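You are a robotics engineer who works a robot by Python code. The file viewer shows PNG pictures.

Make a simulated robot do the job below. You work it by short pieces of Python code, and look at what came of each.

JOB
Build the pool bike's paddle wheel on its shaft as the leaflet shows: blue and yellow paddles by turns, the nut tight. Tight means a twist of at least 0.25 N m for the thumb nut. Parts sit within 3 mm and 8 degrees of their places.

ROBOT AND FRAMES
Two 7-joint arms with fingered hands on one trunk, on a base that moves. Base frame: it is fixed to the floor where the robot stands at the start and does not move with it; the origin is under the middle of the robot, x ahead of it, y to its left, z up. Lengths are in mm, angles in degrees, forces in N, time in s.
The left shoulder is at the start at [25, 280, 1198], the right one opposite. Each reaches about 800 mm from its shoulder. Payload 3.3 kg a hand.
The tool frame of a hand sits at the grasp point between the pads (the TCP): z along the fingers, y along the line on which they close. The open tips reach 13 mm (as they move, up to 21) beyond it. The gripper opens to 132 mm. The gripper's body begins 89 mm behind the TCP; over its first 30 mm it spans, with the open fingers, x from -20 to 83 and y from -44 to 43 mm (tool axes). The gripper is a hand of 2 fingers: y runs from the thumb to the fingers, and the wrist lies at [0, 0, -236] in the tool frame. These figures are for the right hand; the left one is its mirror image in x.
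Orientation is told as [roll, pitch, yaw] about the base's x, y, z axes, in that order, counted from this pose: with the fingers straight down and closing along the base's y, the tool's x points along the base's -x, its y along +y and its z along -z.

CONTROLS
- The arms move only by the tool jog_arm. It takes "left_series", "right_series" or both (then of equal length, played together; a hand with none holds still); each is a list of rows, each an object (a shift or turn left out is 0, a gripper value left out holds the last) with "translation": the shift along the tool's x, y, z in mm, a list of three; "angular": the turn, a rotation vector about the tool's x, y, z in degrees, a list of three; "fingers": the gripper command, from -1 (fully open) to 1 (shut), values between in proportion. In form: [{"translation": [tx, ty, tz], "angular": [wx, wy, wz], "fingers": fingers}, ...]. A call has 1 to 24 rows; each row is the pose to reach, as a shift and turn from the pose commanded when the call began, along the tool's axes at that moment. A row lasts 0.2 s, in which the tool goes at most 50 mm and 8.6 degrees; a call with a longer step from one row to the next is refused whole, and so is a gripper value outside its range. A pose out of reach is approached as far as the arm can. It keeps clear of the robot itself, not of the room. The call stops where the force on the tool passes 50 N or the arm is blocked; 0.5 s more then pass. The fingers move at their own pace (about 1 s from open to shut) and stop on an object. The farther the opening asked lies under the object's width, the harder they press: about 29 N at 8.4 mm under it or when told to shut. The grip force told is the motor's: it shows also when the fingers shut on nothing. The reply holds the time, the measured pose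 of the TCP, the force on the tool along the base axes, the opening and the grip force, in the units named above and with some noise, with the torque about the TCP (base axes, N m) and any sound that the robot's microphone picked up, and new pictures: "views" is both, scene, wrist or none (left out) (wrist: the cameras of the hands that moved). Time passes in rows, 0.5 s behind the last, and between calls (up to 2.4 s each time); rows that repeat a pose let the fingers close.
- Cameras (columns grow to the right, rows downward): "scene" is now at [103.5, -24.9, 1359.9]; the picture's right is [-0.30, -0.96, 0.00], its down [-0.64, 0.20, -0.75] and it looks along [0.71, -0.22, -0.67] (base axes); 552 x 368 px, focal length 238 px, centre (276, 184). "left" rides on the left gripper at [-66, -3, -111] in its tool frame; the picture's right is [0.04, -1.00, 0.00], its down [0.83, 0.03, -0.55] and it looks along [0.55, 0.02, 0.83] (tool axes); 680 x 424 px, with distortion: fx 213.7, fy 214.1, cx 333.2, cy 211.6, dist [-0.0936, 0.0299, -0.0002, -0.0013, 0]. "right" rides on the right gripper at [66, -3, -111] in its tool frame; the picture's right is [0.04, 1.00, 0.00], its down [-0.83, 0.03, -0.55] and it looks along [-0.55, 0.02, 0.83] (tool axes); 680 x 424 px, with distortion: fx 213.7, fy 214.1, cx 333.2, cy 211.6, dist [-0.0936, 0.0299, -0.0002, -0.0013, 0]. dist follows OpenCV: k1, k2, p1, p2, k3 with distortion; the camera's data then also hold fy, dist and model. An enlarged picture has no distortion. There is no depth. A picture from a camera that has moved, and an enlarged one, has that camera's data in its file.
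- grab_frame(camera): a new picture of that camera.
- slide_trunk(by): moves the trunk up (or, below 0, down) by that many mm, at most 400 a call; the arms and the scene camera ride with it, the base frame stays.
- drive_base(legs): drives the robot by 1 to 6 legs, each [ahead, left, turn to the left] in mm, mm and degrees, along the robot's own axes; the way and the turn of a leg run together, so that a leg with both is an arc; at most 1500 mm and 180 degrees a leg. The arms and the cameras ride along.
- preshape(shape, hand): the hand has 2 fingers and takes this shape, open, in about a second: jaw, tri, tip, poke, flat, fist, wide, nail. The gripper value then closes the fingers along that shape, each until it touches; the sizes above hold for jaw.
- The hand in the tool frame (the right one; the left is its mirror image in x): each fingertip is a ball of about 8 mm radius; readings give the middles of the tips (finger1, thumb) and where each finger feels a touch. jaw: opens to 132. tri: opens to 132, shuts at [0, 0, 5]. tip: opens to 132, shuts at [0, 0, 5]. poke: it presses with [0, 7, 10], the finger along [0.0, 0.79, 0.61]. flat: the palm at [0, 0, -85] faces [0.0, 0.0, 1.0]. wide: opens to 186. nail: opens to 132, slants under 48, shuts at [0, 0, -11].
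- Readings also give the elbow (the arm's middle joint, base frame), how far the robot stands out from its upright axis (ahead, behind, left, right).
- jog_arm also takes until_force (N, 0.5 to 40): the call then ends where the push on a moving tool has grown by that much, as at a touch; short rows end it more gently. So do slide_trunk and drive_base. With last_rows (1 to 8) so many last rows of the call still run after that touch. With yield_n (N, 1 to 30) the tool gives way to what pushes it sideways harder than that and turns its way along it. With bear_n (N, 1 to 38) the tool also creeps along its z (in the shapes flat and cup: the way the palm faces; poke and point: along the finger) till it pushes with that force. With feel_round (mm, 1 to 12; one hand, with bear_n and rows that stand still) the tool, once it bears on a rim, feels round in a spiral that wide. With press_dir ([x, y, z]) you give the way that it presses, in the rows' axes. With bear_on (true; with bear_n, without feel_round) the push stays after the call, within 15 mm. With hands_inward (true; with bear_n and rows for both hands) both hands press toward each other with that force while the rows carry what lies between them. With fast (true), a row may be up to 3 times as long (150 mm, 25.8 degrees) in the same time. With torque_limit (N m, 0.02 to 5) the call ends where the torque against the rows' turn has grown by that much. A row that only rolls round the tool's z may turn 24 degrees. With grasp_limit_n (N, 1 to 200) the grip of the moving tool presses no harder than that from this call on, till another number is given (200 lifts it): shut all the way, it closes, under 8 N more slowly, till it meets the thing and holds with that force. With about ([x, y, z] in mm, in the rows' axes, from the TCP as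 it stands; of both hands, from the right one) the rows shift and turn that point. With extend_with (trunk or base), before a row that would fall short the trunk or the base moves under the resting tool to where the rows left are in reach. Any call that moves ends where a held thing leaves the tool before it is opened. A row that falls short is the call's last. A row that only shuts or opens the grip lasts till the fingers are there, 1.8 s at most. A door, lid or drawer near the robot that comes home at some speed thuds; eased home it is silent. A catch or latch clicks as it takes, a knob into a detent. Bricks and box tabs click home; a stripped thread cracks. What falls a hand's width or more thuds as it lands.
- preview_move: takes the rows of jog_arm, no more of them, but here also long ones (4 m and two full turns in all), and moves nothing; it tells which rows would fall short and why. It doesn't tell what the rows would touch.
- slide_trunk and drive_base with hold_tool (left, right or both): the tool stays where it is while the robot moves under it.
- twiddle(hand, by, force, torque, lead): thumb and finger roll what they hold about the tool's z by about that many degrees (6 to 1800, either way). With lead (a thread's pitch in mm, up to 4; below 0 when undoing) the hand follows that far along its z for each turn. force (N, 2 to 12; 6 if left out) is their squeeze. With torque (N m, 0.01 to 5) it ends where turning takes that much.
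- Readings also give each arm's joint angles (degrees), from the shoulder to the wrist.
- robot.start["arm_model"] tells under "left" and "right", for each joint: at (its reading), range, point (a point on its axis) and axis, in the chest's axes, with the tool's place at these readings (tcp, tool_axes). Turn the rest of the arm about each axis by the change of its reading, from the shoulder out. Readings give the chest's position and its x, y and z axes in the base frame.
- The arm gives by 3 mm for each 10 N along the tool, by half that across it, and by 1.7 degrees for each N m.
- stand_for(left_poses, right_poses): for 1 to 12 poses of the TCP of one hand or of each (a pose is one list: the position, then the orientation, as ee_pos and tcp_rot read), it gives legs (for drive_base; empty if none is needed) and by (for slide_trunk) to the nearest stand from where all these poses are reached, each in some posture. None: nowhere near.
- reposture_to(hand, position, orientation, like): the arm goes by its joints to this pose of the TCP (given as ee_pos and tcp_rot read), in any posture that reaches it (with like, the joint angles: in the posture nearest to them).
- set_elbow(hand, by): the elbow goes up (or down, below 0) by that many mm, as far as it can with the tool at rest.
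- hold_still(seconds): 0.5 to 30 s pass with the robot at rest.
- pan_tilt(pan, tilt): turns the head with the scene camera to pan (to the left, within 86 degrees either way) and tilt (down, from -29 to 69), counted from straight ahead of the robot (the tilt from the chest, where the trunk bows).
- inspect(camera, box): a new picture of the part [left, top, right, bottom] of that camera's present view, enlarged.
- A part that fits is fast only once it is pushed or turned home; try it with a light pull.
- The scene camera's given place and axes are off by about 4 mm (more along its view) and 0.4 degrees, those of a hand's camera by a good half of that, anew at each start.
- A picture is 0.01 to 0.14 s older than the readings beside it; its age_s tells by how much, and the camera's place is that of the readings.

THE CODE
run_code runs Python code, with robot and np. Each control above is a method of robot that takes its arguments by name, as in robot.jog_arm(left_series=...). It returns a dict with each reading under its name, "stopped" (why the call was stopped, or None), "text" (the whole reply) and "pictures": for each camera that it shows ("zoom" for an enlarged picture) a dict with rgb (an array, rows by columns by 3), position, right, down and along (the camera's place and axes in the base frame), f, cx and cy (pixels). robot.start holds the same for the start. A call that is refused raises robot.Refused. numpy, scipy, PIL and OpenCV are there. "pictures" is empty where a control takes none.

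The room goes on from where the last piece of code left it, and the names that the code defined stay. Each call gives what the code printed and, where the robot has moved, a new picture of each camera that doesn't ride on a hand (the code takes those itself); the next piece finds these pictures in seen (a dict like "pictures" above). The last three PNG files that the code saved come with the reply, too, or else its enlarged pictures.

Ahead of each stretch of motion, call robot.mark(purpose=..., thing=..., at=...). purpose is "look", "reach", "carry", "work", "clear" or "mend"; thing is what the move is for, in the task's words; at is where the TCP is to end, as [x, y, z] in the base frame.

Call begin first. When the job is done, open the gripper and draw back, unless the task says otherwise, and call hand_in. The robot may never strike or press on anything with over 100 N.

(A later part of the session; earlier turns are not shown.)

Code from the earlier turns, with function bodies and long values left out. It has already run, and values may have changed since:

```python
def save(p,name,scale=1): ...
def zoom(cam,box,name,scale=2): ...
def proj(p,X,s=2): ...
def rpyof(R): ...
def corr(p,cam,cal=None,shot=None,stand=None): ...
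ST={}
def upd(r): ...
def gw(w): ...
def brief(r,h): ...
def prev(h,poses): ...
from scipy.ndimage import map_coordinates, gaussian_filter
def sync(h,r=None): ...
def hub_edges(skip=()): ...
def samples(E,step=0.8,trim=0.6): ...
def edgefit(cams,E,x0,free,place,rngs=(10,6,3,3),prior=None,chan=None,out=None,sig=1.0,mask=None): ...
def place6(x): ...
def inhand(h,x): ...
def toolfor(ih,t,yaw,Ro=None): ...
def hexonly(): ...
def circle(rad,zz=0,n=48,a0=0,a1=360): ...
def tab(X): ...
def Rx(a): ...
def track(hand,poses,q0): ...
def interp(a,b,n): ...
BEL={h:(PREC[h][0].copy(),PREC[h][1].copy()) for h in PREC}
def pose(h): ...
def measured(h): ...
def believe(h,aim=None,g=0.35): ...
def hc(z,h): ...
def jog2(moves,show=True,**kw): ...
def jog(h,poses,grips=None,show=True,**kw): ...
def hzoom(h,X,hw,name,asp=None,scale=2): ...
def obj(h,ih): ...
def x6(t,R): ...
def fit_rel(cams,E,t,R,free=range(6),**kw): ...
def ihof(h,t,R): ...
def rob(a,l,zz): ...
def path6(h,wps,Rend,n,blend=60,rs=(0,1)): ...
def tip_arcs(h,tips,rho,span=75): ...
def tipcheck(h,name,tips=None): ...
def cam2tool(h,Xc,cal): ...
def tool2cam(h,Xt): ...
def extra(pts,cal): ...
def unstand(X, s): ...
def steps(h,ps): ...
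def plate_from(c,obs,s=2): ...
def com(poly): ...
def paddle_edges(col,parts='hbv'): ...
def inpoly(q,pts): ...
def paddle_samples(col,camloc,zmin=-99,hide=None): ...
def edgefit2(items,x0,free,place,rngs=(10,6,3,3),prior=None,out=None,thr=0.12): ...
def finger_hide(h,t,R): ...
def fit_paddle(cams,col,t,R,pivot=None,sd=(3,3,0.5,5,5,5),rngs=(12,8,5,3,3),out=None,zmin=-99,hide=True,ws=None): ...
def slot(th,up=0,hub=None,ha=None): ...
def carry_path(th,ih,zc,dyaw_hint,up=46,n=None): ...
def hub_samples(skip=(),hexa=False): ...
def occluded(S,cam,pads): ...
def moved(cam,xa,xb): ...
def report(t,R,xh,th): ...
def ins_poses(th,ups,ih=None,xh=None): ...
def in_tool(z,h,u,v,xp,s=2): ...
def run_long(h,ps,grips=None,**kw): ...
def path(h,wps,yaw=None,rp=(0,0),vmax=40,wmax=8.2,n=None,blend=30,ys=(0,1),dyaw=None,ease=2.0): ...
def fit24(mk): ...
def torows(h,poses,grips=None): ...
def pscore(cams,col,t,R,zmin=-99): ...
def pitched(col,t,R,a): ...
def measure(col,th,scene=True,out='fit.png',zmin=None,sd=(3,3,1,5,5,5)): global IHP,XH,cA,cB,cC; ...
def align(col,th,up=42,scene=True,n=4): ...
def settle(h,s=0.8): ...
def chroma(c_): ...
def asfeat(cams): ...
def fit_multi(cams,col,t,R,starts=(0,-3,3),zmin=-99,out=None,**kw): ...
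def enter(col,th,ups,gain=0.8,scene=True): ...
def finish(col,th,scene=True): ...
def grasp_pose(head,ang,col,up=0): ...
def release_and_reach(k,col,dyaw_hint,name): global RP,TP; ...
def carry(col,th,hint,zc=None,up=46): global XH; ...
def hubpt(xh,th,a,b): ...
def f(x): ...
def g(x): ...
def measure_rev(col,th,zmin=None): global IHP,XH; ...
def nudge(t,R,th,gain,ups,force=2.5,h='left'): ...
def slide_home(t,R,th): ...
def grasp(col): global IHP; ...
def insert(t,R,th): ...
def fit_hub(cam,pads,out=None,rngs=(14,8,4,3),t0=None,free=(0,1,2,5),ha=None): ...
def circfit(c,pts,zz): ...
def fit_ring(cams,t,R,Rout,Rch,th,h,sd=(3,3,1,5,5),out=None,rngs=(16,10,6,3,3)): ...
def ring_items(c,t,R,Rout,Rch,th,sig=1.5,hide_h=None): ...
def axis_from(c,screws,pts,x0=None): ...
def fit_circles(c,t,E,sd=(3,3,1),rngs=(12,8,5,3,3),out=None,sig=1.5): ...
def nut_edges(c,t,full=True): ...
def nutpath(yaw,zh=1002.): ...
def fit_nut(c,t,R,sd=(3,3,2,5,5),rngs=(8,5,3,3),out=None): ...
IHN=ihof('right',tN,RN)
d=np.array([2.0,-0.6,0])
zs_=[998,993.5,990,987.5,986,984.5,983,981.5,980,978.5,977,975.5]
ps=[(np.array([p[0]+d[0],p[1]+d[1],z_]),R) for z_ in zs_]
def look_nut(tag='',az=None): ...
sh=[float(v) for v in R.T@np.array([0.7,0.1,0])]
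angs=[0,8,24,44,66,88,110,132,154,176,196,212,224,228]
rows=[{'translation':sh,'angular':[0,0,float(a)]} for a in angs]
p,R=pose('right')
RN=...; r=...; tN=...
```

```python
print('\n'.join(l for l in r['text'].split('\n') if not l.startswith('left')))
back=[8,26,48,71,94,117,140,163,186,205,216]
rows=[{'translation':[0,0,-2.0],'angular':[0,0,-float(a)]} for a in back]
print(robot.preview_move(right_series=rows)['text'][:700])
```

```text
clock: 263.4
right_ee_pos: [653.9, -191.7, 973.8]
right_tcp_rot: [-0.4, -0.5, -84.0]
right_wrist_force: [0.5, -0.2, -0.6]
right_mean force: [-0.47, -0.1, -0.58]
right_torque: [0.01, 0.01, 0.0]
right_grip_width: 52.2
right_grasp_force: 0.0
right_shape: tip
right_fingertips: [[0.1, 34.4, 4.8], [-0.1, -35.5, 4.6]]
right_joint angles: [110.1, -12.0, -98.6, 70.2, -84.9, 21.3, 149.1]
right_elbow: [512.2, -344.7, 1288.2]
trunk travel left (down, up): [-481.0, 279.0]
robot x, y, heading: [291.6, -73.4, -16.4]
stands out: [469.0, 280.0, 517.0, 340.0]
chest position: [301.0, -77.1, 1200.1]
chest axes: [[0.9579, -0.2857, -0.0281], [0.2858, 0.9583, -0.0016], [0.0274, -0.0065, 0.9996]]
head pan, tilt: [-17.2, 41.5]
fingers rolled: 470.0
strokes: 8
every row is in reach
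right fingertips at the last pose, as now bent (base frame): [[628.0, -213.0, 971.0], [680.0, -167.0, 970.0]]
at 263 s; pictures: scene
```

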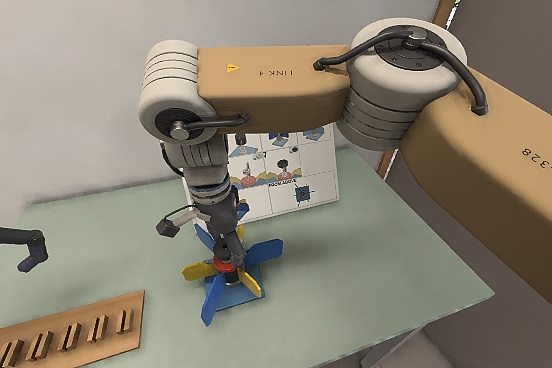

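```python
def prof(total,vmax=22.5):
    N=1
    while True:
        v=np.minimum(1,np.minimum(np.arange(N)+.6,N-np.arange(N)-.4)/1.5); u=np.cumsum(v)/v.sum()
        if np.diff(np.r_[0,u]).max()*abs(total)<=vmax: return u
        N+=1
def regrip(ang,shift,grip,opened=False):
    rows=([] if opened else [{'fingers':gw(56)}])+[{'translation':[float(s_*min(1,3*u)) for s_ in shift],'angular':[0,0,float(-ang*u)],'fingers':gw(56)} for u in prof(ang)]
    rows.append(dict(rows[-1],fingers=1.0))
    r=upd(robot.jog_arm(right_series=rows,grasp_limit_n=grip)); sync('right',r); believe('right'); brief(r,'right'); return r
def turn(ang,lim,vmax=22.5):
    rows=[{'translation':[0,0,float(1.5*ang*u/360)],'angular':[0,0,float(ang*u)]} for u in prof(ang,vmax)]
    r=upd(robot.jog_arm(right_series=rows,torque_limit=lim)); sync('right',r); believe('right'); brief(r,'right'); return r
p,R=pose('right')
robot.mark(purpose='work',thing='thumb nut',at=[float(p[0]),float(p[1]),972.5])
r=regrip(216,[0,0,-1.5],6,opened=True)
if r['stopped'] is None:
    c1_,z,tN,RN,tc=look_nut(); save(c1_,'before.png',1)
    r=turn(222,0.12)
    c,z,tN,RN,tc=look_nut()
```

```text
t 267.1 pos [653.7, -190.4, 974.9] rot [0.8, 0.2, 131.8] F [0.2, 1.7, 0.3] T [0.04, -0.03, 0.0] w 39.5 gf 6.2 stopped None
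  q [123.8, -14.3, -119.3, 79.1, -58.7, 37.7, -53.0] tips [[0.2, 27.5, 5.2], [0.3, -28.3, 4.6]]
  | right_touch: [[-0.7, 22.7, 5.1], [0.8, -21.5, 4.9]]
  | right joints allow a turn about the tool's z of: [230.0, 0.0]
nut [ 654.4  -190.49  978.32] [-0. -0.  1.] [ 0.5  -0.39  1.26 -0.06  0.24] 0.14 bottom [ 654.4  -190.46  957.02] in tool [ 0.33  0.17 -3.46]
cap (array([ 653.53, -189.88,  943.68]), 0.2, 506) nut top over cap 34.640889797273076
t 270.0 pos [653.2, -191.4, 973.9] rot [-0.3, -0.6, -90.3] F [0.2, 0.6, -0.5] T [0.01, 0.0, 0.0] w 40.3 gf 5.8 stopped None
  q [116.7, -12.4, -108.5, 75.2, -73.4, 29.9, 161.4] tips [[0.3, 29.2, 5.6], [0.3, -28.3, 4.6]]
  | right_touch: [[-0.6, 23.6, 4.9], [0.0, -21.8, 4.6]]
  | right joints allow a turn about the tool's z of: [10.0, -60.0]
nut [ 653.41 -190.47  977.49] [-0.01 -0.01  1.  ] [ 0.69 -0.2   1.19  1.75  0.92] 0.17 bottom [ 653.58 -190.35  956.19] in tool [ 0.2   0.41 -3.38]
cap (array([ 653.38, -190.79,  945.22]), 0.07, 520) nut top over cap 32.26537077015871
at 270 s; pictures: scene, before.png, nut_r.png, nut_s.png
```

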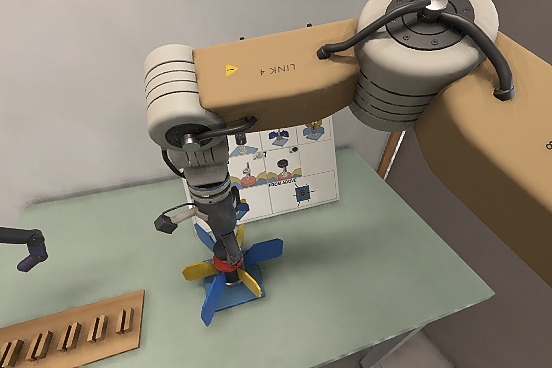

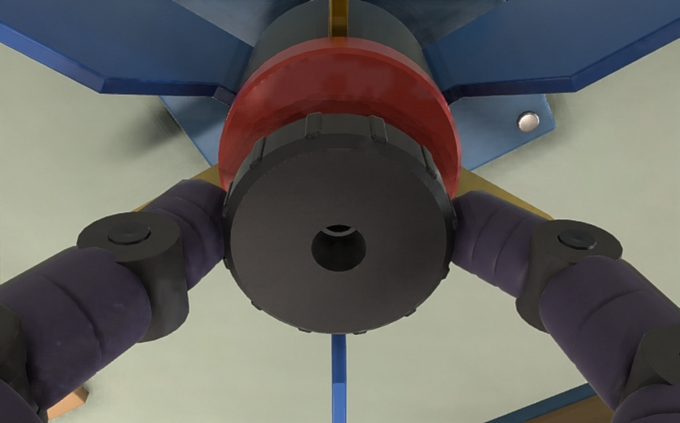

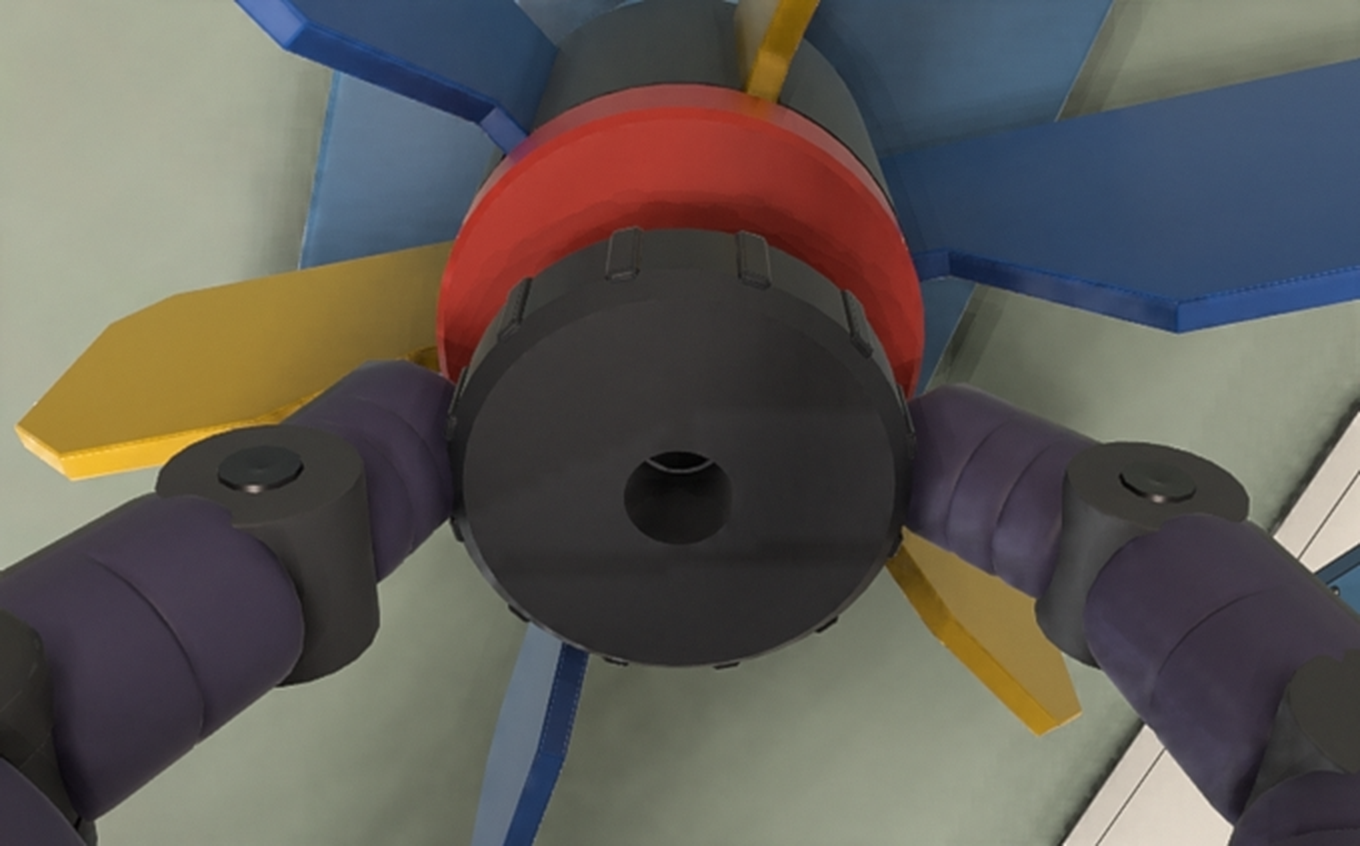

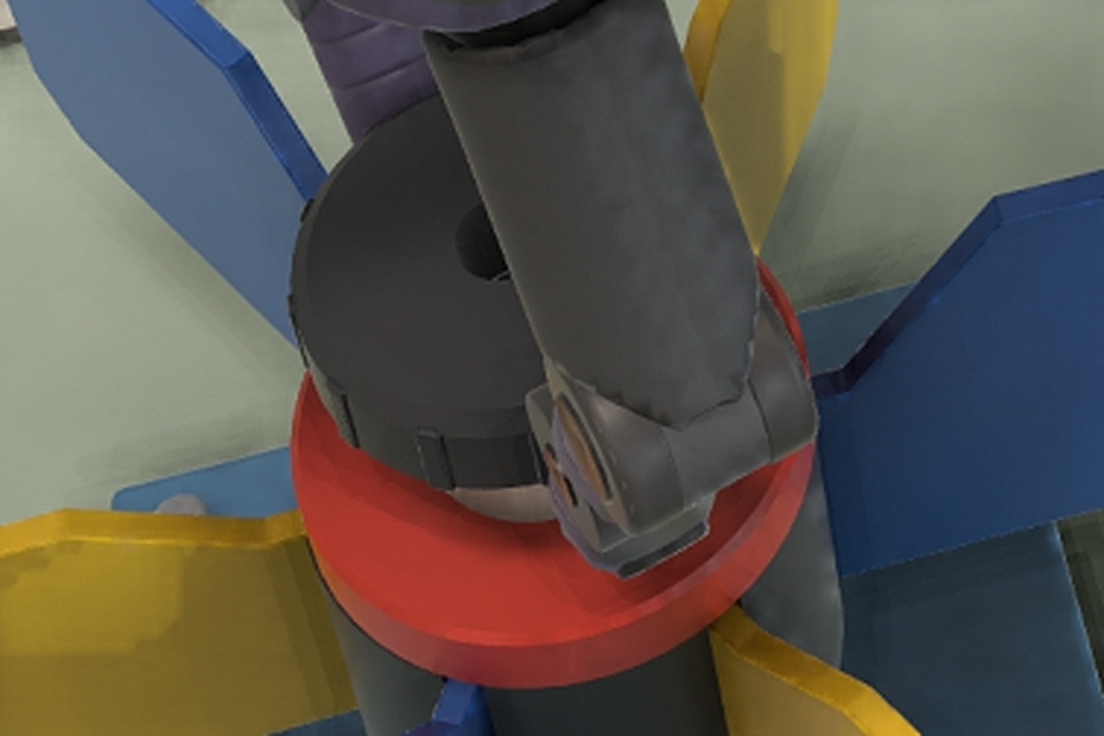

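```python
def ribphase(c,t,R):
    """turn of the ribs against the hand, from the picture's silhouette on the far side"""
    Rt=pose('right')[1]; a=np.radians(np.arange(110,251,0.5))
    X=t+np.c_[23.45*np.cos(a),23.45*np.sin(a),np.full(len(a),2.4)]@Rt.T
    u=proj(c,X,1)-0.5; g=map_coordinates(np.asarray(c['rgb'],float).sum(-1),[u[:,1],u[:,0]],order=1); g=g/gaussian_filter(g,25)-1
    return round(float(np.degrees(np.angle(np.sum(-g*np.exp(14j*a))))/14),1)
print(ribphase(c,tN,RN))
for k in range(4):
    r=regrip(216,[0,0,-0.2],6)
    if r['stopped'] is not None: break
    c1_,z,tN,RN,tc=look_nut(); save(c1_,'before.png',1); a0=ribphase(c1_,tN,RN)
    r=turn(216,0.12)
    c,z,tN,RN,tc=look_nut(); a1=ribphase(c,tN,RN); print('== stroke',k,'ribs',a0,a1)
    if r['stopped'] is not None or abs(r['right_torque'][2])>0.08 or abs((a1-a0+12.86)%25.71-12.86)>3 or np.linalg.norm(r['right_wrist_force'])>8: break
```

```text
12.7
t 274.5 pos [653.4, -190.6, 975.0] rot [0.5, 0.2, 126.1] F [1.0, 0.1, -0.5] T [0.01, 0.03, -0.02] w 39.9 gf 5.9 stopped None
  q [123.4, -13.8, -118.5, 79.1, -59.7, 37.1, -47.6] tips [[-0.4, 28.7, 5.2], [-0.1, -28.2, 4.8]]
  | right_touch: [[1.0, 22.1, 4.7], [-1.4, -22.6, 5.1]]
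  | right joints allow a turn about the tool's z of: [230.0, 0.0]
nut [ 653.9  -190.61  977.16] [-0.  0.  1.] [ 0.58 -0.76  0.75  0.25  0.29] 0.14 bottom [ 653.93 -190.63  955.86] in tool [ 0.14 -0.17 -2.95]
cap (array([ 653.26, -189.97,  943.38]), 0.18, 501) nut top over cap 33.780717101207756
t 277.2 pos [653.8, -191.2, 975.2] rot [-0.4, -0.7, -90.0] F [-0.4, 0.1, 0.0] T [-0.02, -0.02, 0.05] w 39.0 gf 5.6 stopped None
  q [116.6, -12.8, -109.4, 74.7, -72.8, 30.1, 161.2] tips [[-0.4, 28.7, 5.2], [0.0, -28.7, 5.2]]
  | right_touch: [[0.6, 21.0, 4.7], [-1.1, -22.2, 5.5]]
  | right joints allow a turn about the tool's z of: [10.0, -50.0]
nut [ 653.61 -191.01  976.83] [-0.   -0.01  1.  ] [ 0.77 -0.72  0.76  1.68  1.15] 0.2 bottom [ 653.68 -190.86  955.53] in tool [-0.02 -0.08 -2.97]
cap (array([ 653.45, -191.21,  945.54]), 0.09, 520) nut top over cap 31.29361645198628
== stroke 0 ribs -12.1 -5.8
at 277 s; pictures: scene, before.png, nut_r.png, nut_s.png
```

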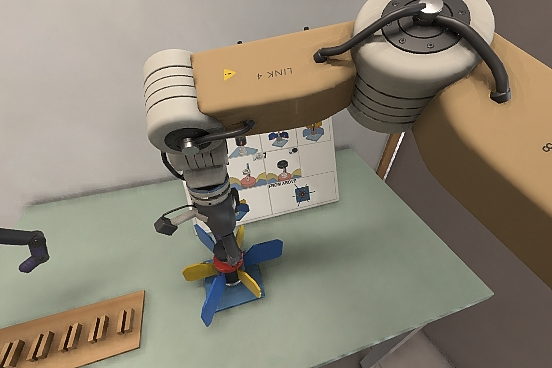

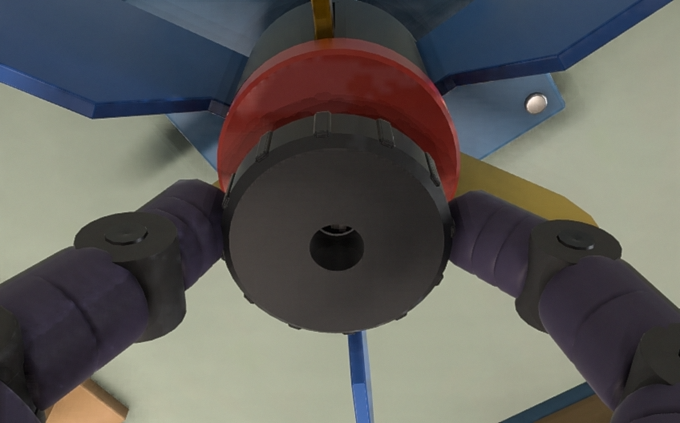

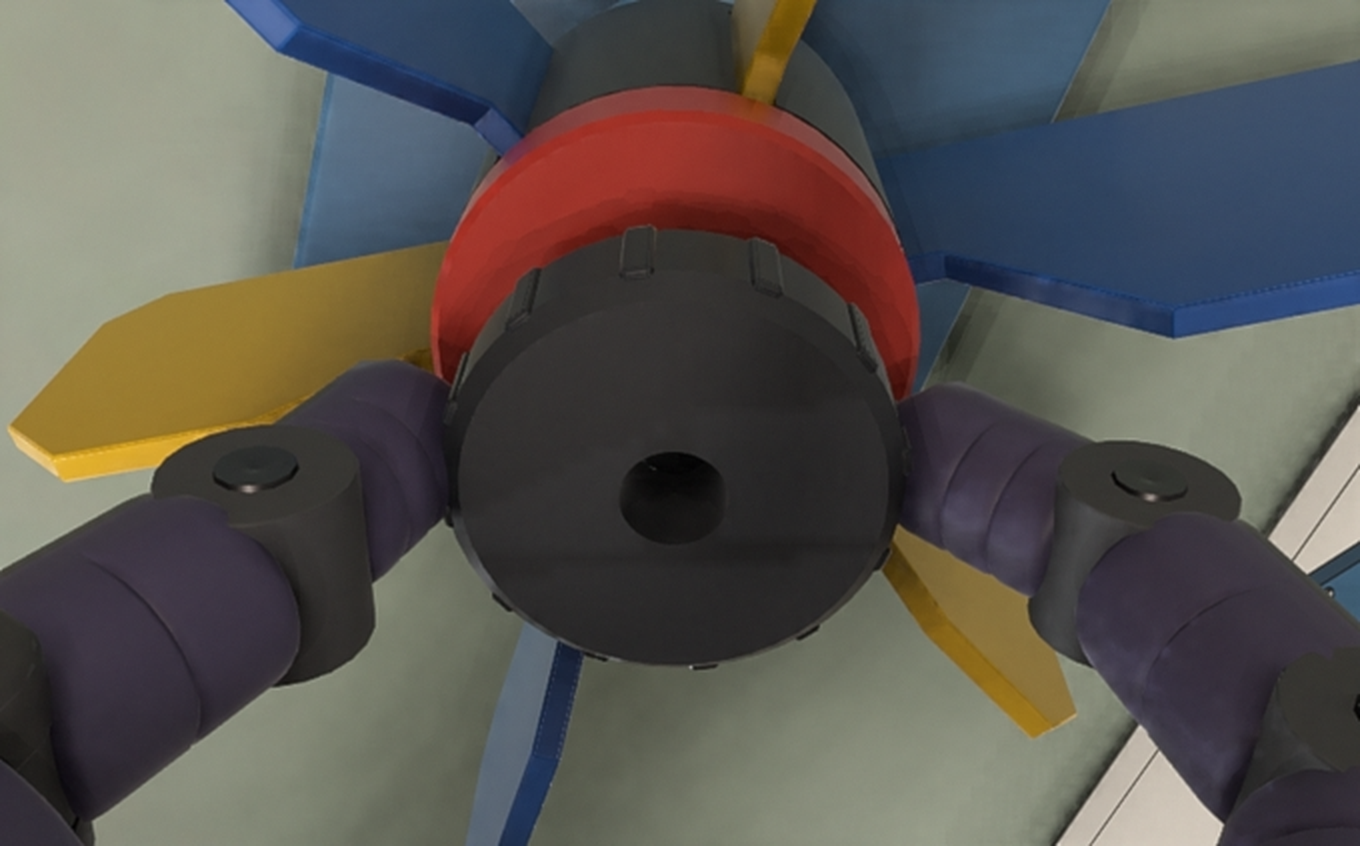

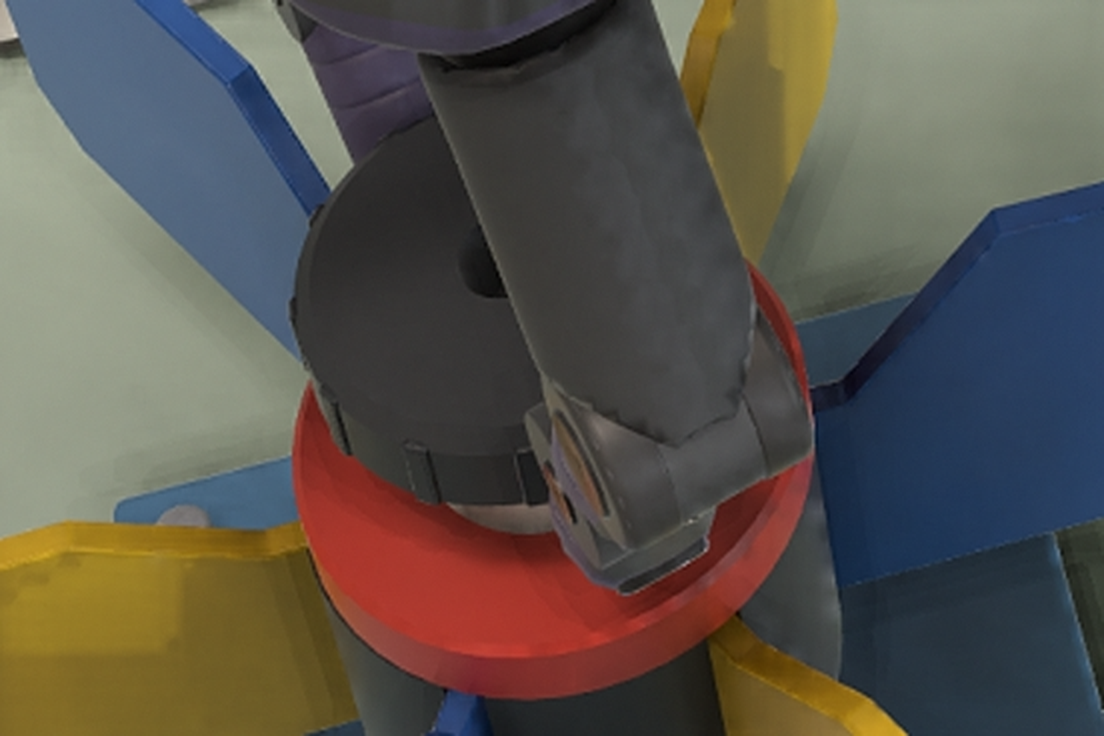

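```python
hprev=tN[2]-tc[2]
for k in range(3):
    r=regrip(216,[0,0,0.0],6)
    if r['stopped'] is not None: break
    c1_,z,tN,RN,tc=look_nut(); save(c1_,'before.png',1)
    r=turn(216,0.12)
    c,z,tN,RN,tc=look_nut(); hnow=tN[2]-tc[2]; print('== stroke',k,'height',hprev,hnow)
    if r['stopped'] is not None or abs(r['right_torque'][2])>0.09 or hprev-hnow<0.4 or np.linalg.norm(r['right_wrist_force'])>8: break
    hprev=hnow
```

```text
t 281.9 pos [654.1, -190.7, 973.8] rot [0.6, 0.4, 125.7] F [1.8, 0.3, -0.4] T [0.0, -0.04, 0.0] w 40.8 gf 5.7 stopped None
  q [123.0, -14.1, -118.7, 78.9, -59.7, 36.7, -47.5] tips [[-0.7, 28.9, 5.5], [0.0, -28.7, 5.2]]
  | right_touch: [[1.0, 23.4, 5.1], [-1.4, -22.0, 5.1]]
  | right joints allow a turn about the tool's z of: [230.0, 0.0]
nut [ 655.   -192.91  979.1 ] [ 0.04 -0.08  1.  ] [-1.43  0.45  3.17 -2.09 -4.59] 0.32 bottom [ 654.16 -191.2   957.89] in tool [ 2.43  0.48 -5.35]
cap (array([ 653.65, -191.42,  938.36]), 0.17, 466) nut top over cap 40.73726969460756
t 284.5 pos [653.6, -189.5, 972.6] rot [-0.2, -0.6, -90.5] F [-3.1, 1.7, 0.7] T [0.0, 0.01, 0.03] w 39.2 gf 6.2 stopped None
  q [115.9, -12.5, -108.3, 74.7, -73.9, 29.1, 161.1] tips [[-0.7, 28.9, 5.5], [0.0, -28.7, 5.2]]
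  | right_touch: [[1.0, 23.0, 4.7], [-0.3, -22.0, 4.9]]
  | right joints allow a turn about the tool's z of: [10.0, -60.0]
nut [ 653.54 -189.98  974.97] [-0.01 -0.01  1.  ] [ 1.26 -0.7   0.99  1.86  1.13] 0.2 bottom [ 653.76 -189.78  953.68] in tool [-0.49  0.08 -3.2 ]
cap (array([ 653.42, -190.16,  944.51]), 0.08, 520) nut top over cap 30.4616134101027
== stroke 0 height 31.29361645198628 30.4616134101027
t 289.0 pos [653.5, -190.1, 972.2] rot [0.7, 0.3, 125.4] F [2.3, 0.7, 0.5] T [-0.01, 0.01, -0.01] w 40.4 gf 6.8 stopped None
  q [123.1, -14.0, -118.9, 79.4, -59.2, 36.7, -46.8] tips [[-0.1, 27.6, 5.9], [-0.2, -30.4, 4.5]]
  | right_touch: [[-0.2, 22.5, 5.2], [-1.2, -22.9, 5.0]]
  | right joints allow a turn about the tool's z of: [230.0, 0.0]
nut [ 653.99 -189.81  976.21] [ 0. -0.  1.] [ 0.55 -1.29  1.34  0.14  0.06] 0.15 bottom [ 653.95 -189.8   954.91] in tool [ 0.04 -0.68 -3.55]
cap (array([ 653.34, -189.14,  944.22]), 0.19, 503) nut top over cap 31.986019836949595
t 291.5 pos [653.8, -192.4, 972.0] rot [-0.7, -0.3, -51.5] F [1.4, -0.3, -0.2] T [-0.02, -0.04, -0.16] w 39.0 gf 5.3 stopped stopped in row 11 (right hand): the torque grew by the amount asked; the commanded pose is now the measured one
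  q [117.8, -12.9, -111.3, 75.9, -70.3, 31.4, 124.0] tips [[0.0, 28.6, 5.3], [-0.1, -28.5, 5.5]]
  | right_touch: [[0.4, 23.3, 6.5], [0.0, -21.3, 4.5]]
  | right joints allow a turn about the tool's z of: [50.0, -40.0]
  | stopped in row 11 (right hand): the torque grew by the amount asked; the commanded pose is now the measured one
nut [ 653.81 -190.69  975.48] [ 0.   -0.01  1.  ] [0.38 0.31 1.48 1.91 0.69] 0.16 bottom [ 653.78 -190.52  954.18] in tool [ 0.64  0.81 -3.67]
cap (array([ 653.38, -190.94,  945.67]), 0.09, 520) nut top over cap 29.811840101113035
== stroke 1 height 30.4616134101027 29.811840101113035
at 291 s; pictures: scene, before.png, nut_r.png, nut_s.png
```

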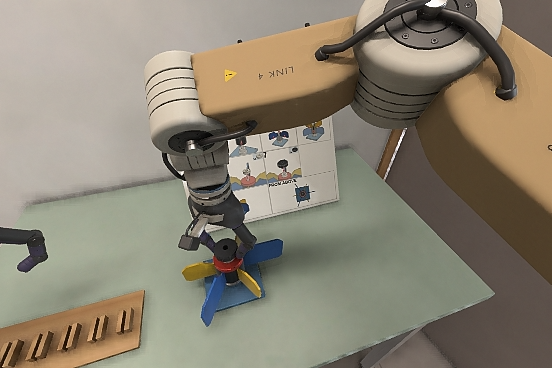

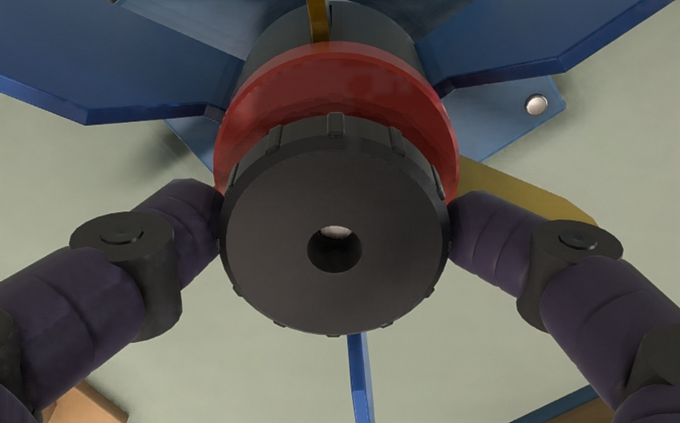

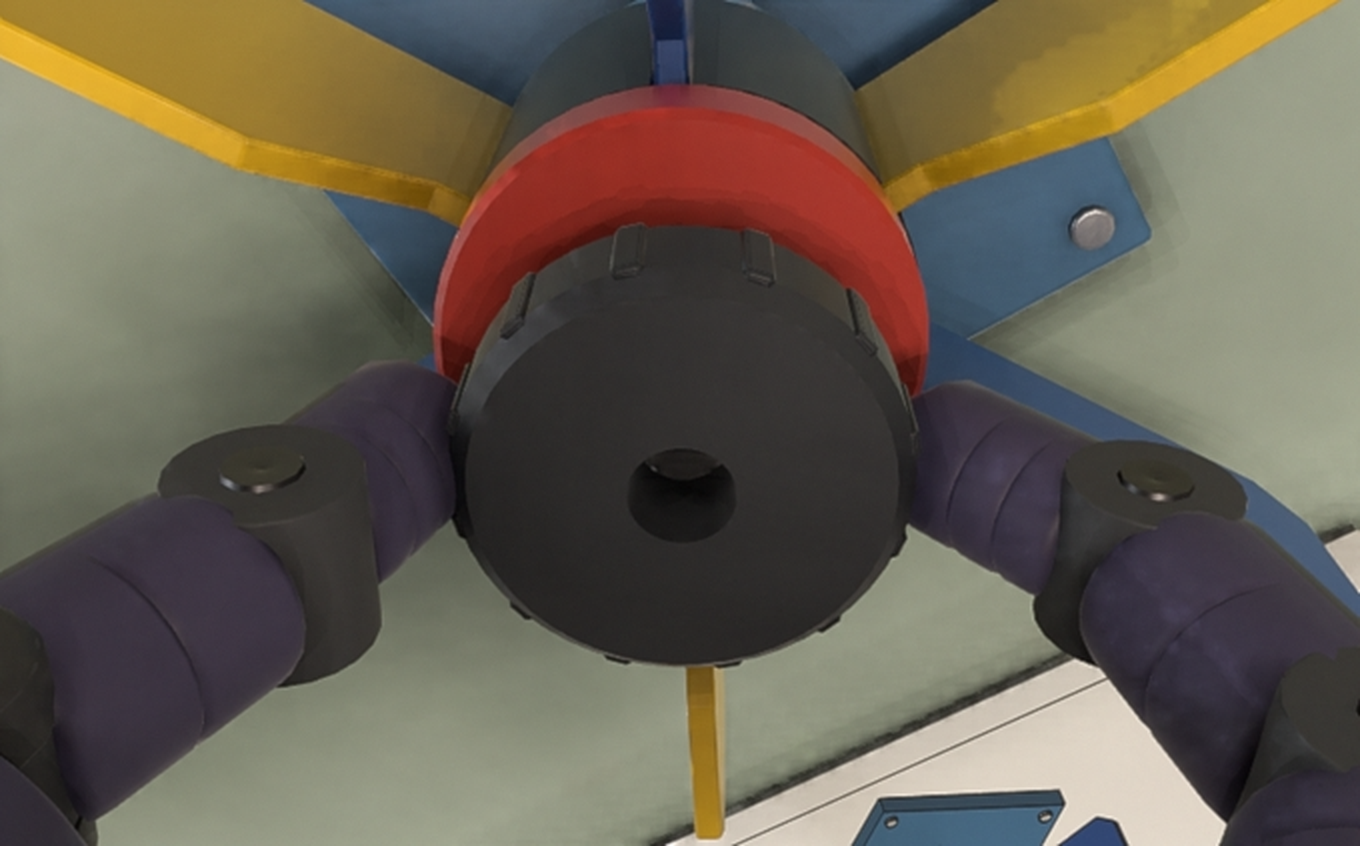

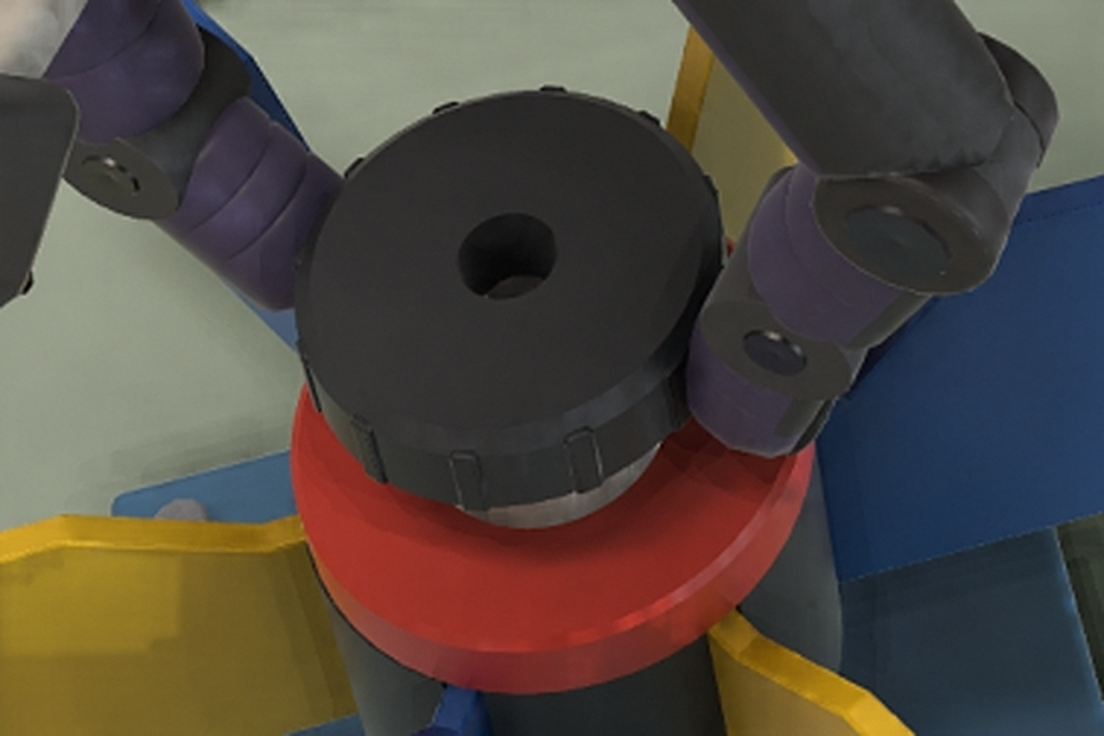

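```python
p,R=pose('right')
robot.mark(purpose='work',thing='thumb nut',at=[float(v) for v in p])
save(c,'before.png',1)
r=upd(robot.jog_arm(right_series=[{'angular':[0,0,a],'fingers':1.0} for a in (0.7,1.4,2.2,3.0)],grasp_limit_n=16)); sync('right',r); believe('right'); brief(r,'right')
c,z,tN,RN,tc=look_nut()
```

```text
t 292.6 pos [653.8, -192.6, 971.8] rot [-0.9, -0.1, -54.3] F [0.4, 0.9, -0.1] T [0.04, 0.01, 0.11] w 38.3 gf 15.6 stopped None
  q [117.4, -12.6, -110.7, 75.6, -71.0, 31.1, 126.4] tips [[0.1, 28.4, 5.2], [0.1, -27.3, 4.4]]
  | right_touch: [[-0.7, 23.7, 4.9], [-0.8, -21.3, 5.6]]
  | right joints allow a turn about the tool's z of: [50.0, -50.0]
nut [ 653.03 -191.23  975.36] [ 0.   -0.01  1.  ] [0.23 0.28 1.42 1.93 0.58] 0.16 bottom [ 652.96 -191.04  954.06] in tool [ 0.77  0.74 -3.61]
cap (array([ 652.54, -191.53,  945.45]), 0.08, 520) nut top over cap 29.910947709433685
at 293 s; pictures: scene, before.png, nut_r.png, nut_s.png
```

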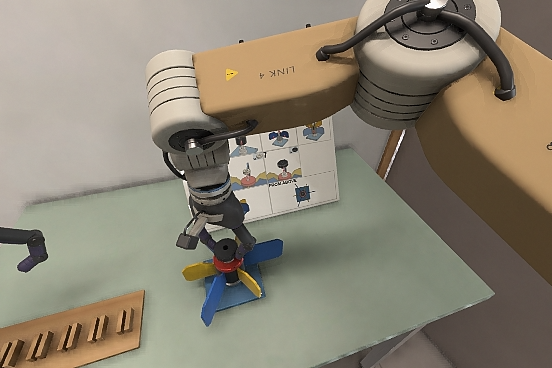

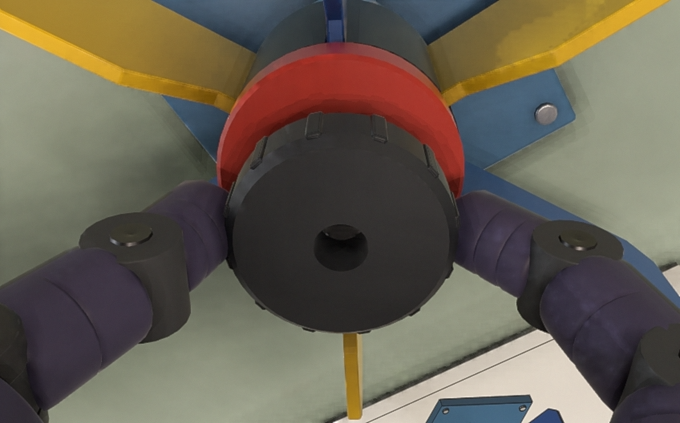

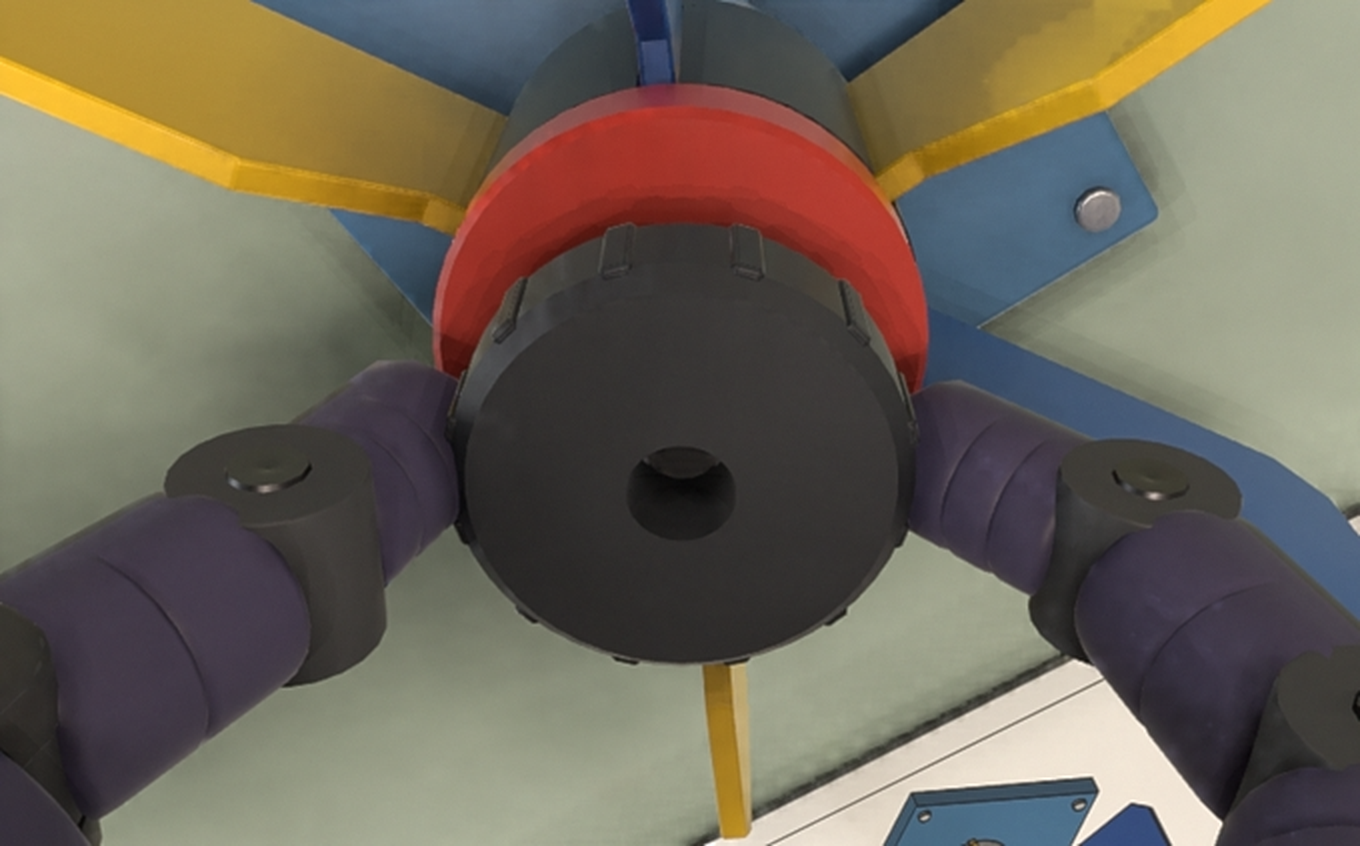

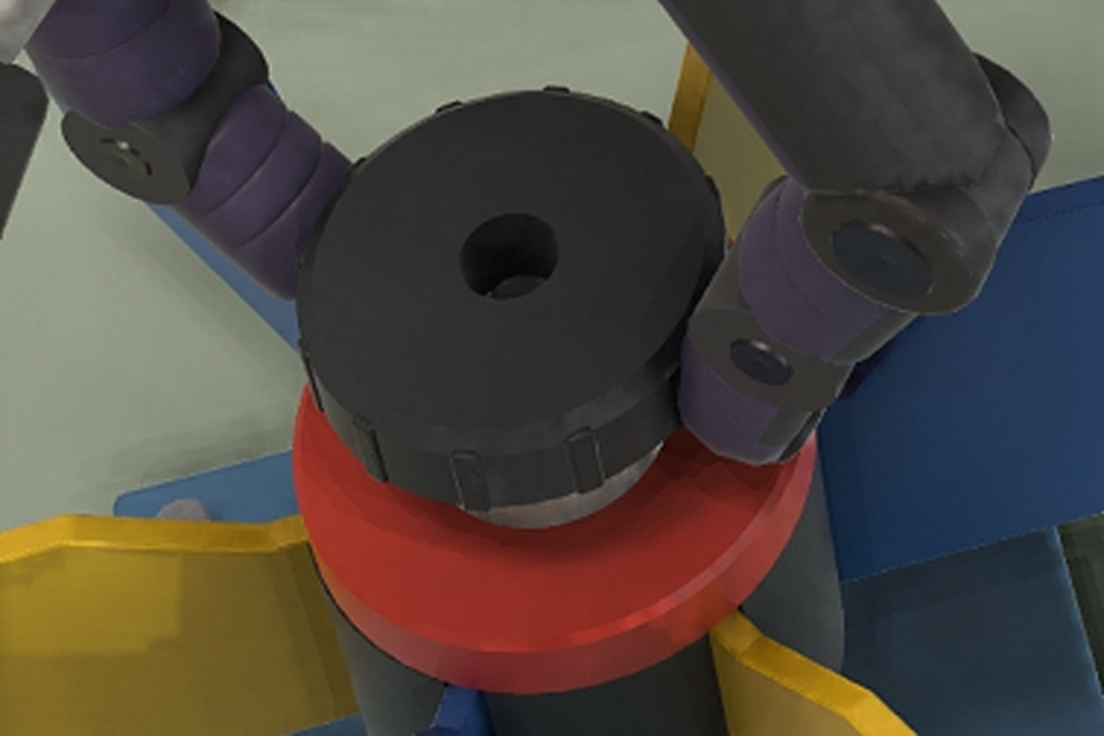

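```python
save(z,'before.png',1)
r=upd(robot.jog_arm(right_series=[{'angular':[0,0,0.9*(i+1)]} for i in range(24)],torque_limit=0.27)); sync('right',r); believe('right'); brief(r,'right')
c,z,tN,RN,tc=look_nut()
```

```text
t 294.6 pos [653.8, -192.3, 971.7] rot [-1.0, -0.5, -57.7] F [0.0, -1.7, 1.0] T [0.03, -0.06, 0.32] w 38.4 gf 16.4 stopped stopped in row 6 (right hand): the torque grew by the amount asked; the commanded pose is now the measured one
  q [117.8, -13.3, -111.7, 75.2, -70.2, 32.0, 130.0] tips [[0.1, 28.4, 5.2], [0.1, -27.3, 4.4]]
  | right_touch: [[-0.3, 23.2, 4.7], [-0.1, -21.4, 4.6]]
  | right joints allow a turn about the tool's z of: [50.0, -40.0]
  | stopped in row 6 (right hand): the torque grew by the amount asked; the commanded pose is now the measured one
nut [ 654.58 -190.54  975.6 ] [ 0.   -0.01  1.  ] [ 0.28 -0.04  1.78  2.32  0.88] 0.16 bottom [ 654.54 -190.3   954.3 ] in tool [ 0.64  0.45 -3.97]
cap (array([ 654.18, -190.79,  945.77]), 0.08, 520) nut top over cap 29.827041372249482
at 295 s; pictures: scene, before.png, nut_r.png, nut_s.png
```

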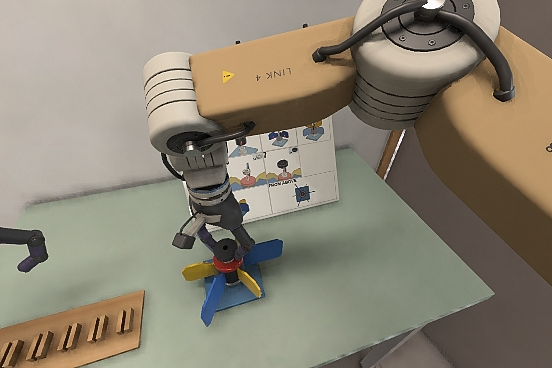

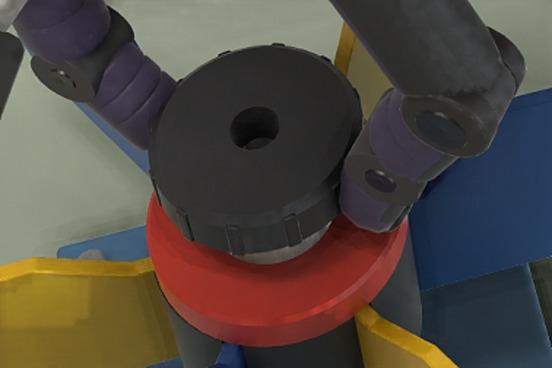

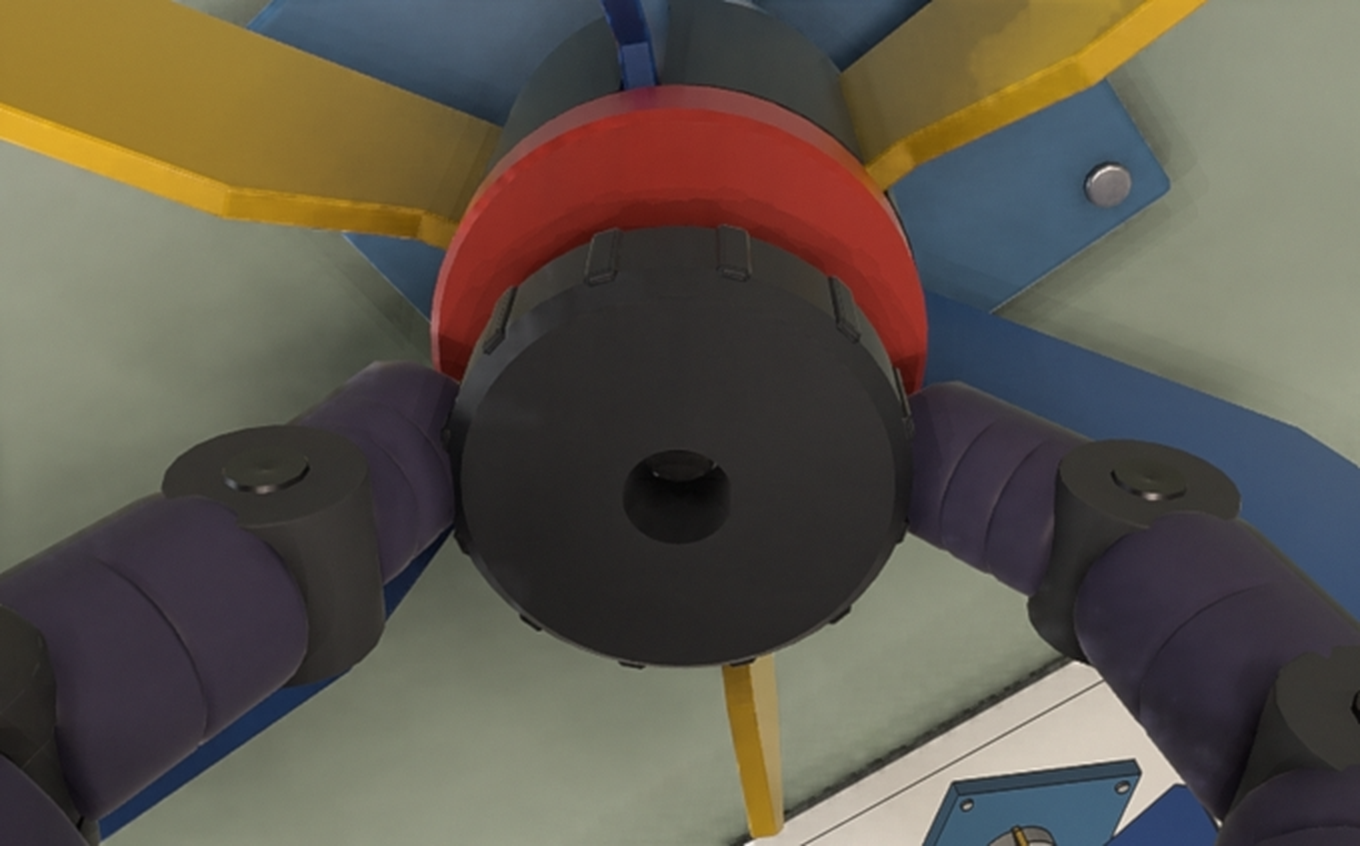

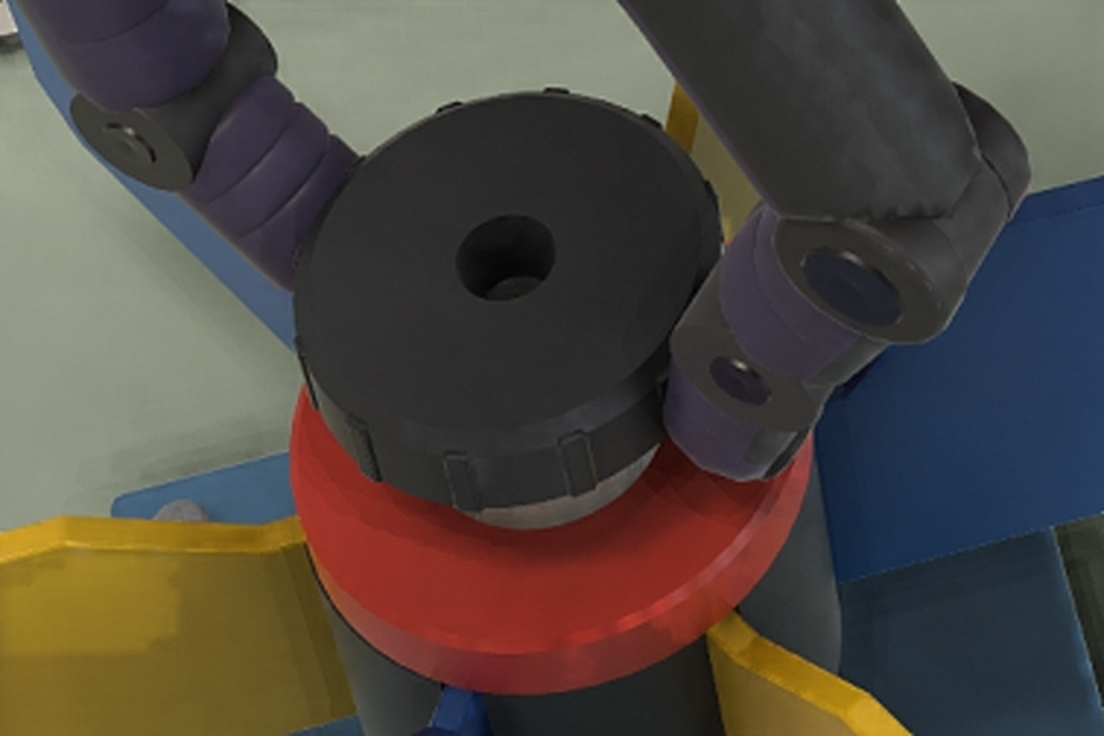

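```python
p,R=pose('right'); end=rob(380,-300,1040)
up=path('right',[[p[0],p[1],1025],end],yaw=-30,vmax=40,blend=30,ease=2.5,ys=(0.15,1))
ps=[(p,R),(p,R)]+up; print(len(ps),steps('right',ps),end)
pv=prev('right',ps)
if pv['text'].startswith('every'):
    robot.mark(purpose='clear',thing='thumb nut',at=[float(v) for v in end])
    r=jog('right',ps,[gw(68)]*len(ps))
    sc=robot.grab_frame(camera='scene')['pictures']['scene']; save(sc,'scene.png',2)
    cF=corr(zoom('scene',[170,212,296,332],'wheel'),'scene'); cF2=corr(zoom('scene',[203,232,255,292],'hubtop'),'scene')
```

```text
13 (np.float64(38.010170894348924), np.float64(3.7248119592312037)) [ 571.44 -468.48 1040.  ]
every row is in reach
right fingertips at the last pose, as now bent (base frame): [[582.0, -444.0, 1034.0], [554.0, -491.0, 1034.0]]
t 299.2 pos [569.0, -468.3, 1037.1] rot [0.2, 0.1, -30.6] F [-0.2, 0.5, 0.0] T [0.02, -0.01, -0.03] w 68.6 gf 0.1 stopped None
  q [138.0, 35.1, -127.1, 107.8, -71.8, 32.8, 79.7] tips [[-0.5, 41.4, 4.7], [-0.4, -42.9, 5.0]]
  | right joints allow a turn about the tool's z of: [90.0, -250.0]
  cam [ 569.27 -467.69 1038.58] believed [ 570.63 -468.31 1039.24] [  0.06   0.02 -30.21] aim [ 571.44 -468.48 1040.  ]
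at 299 s; pictures: scene, scene.png, wheel.png, hubtop.png
```

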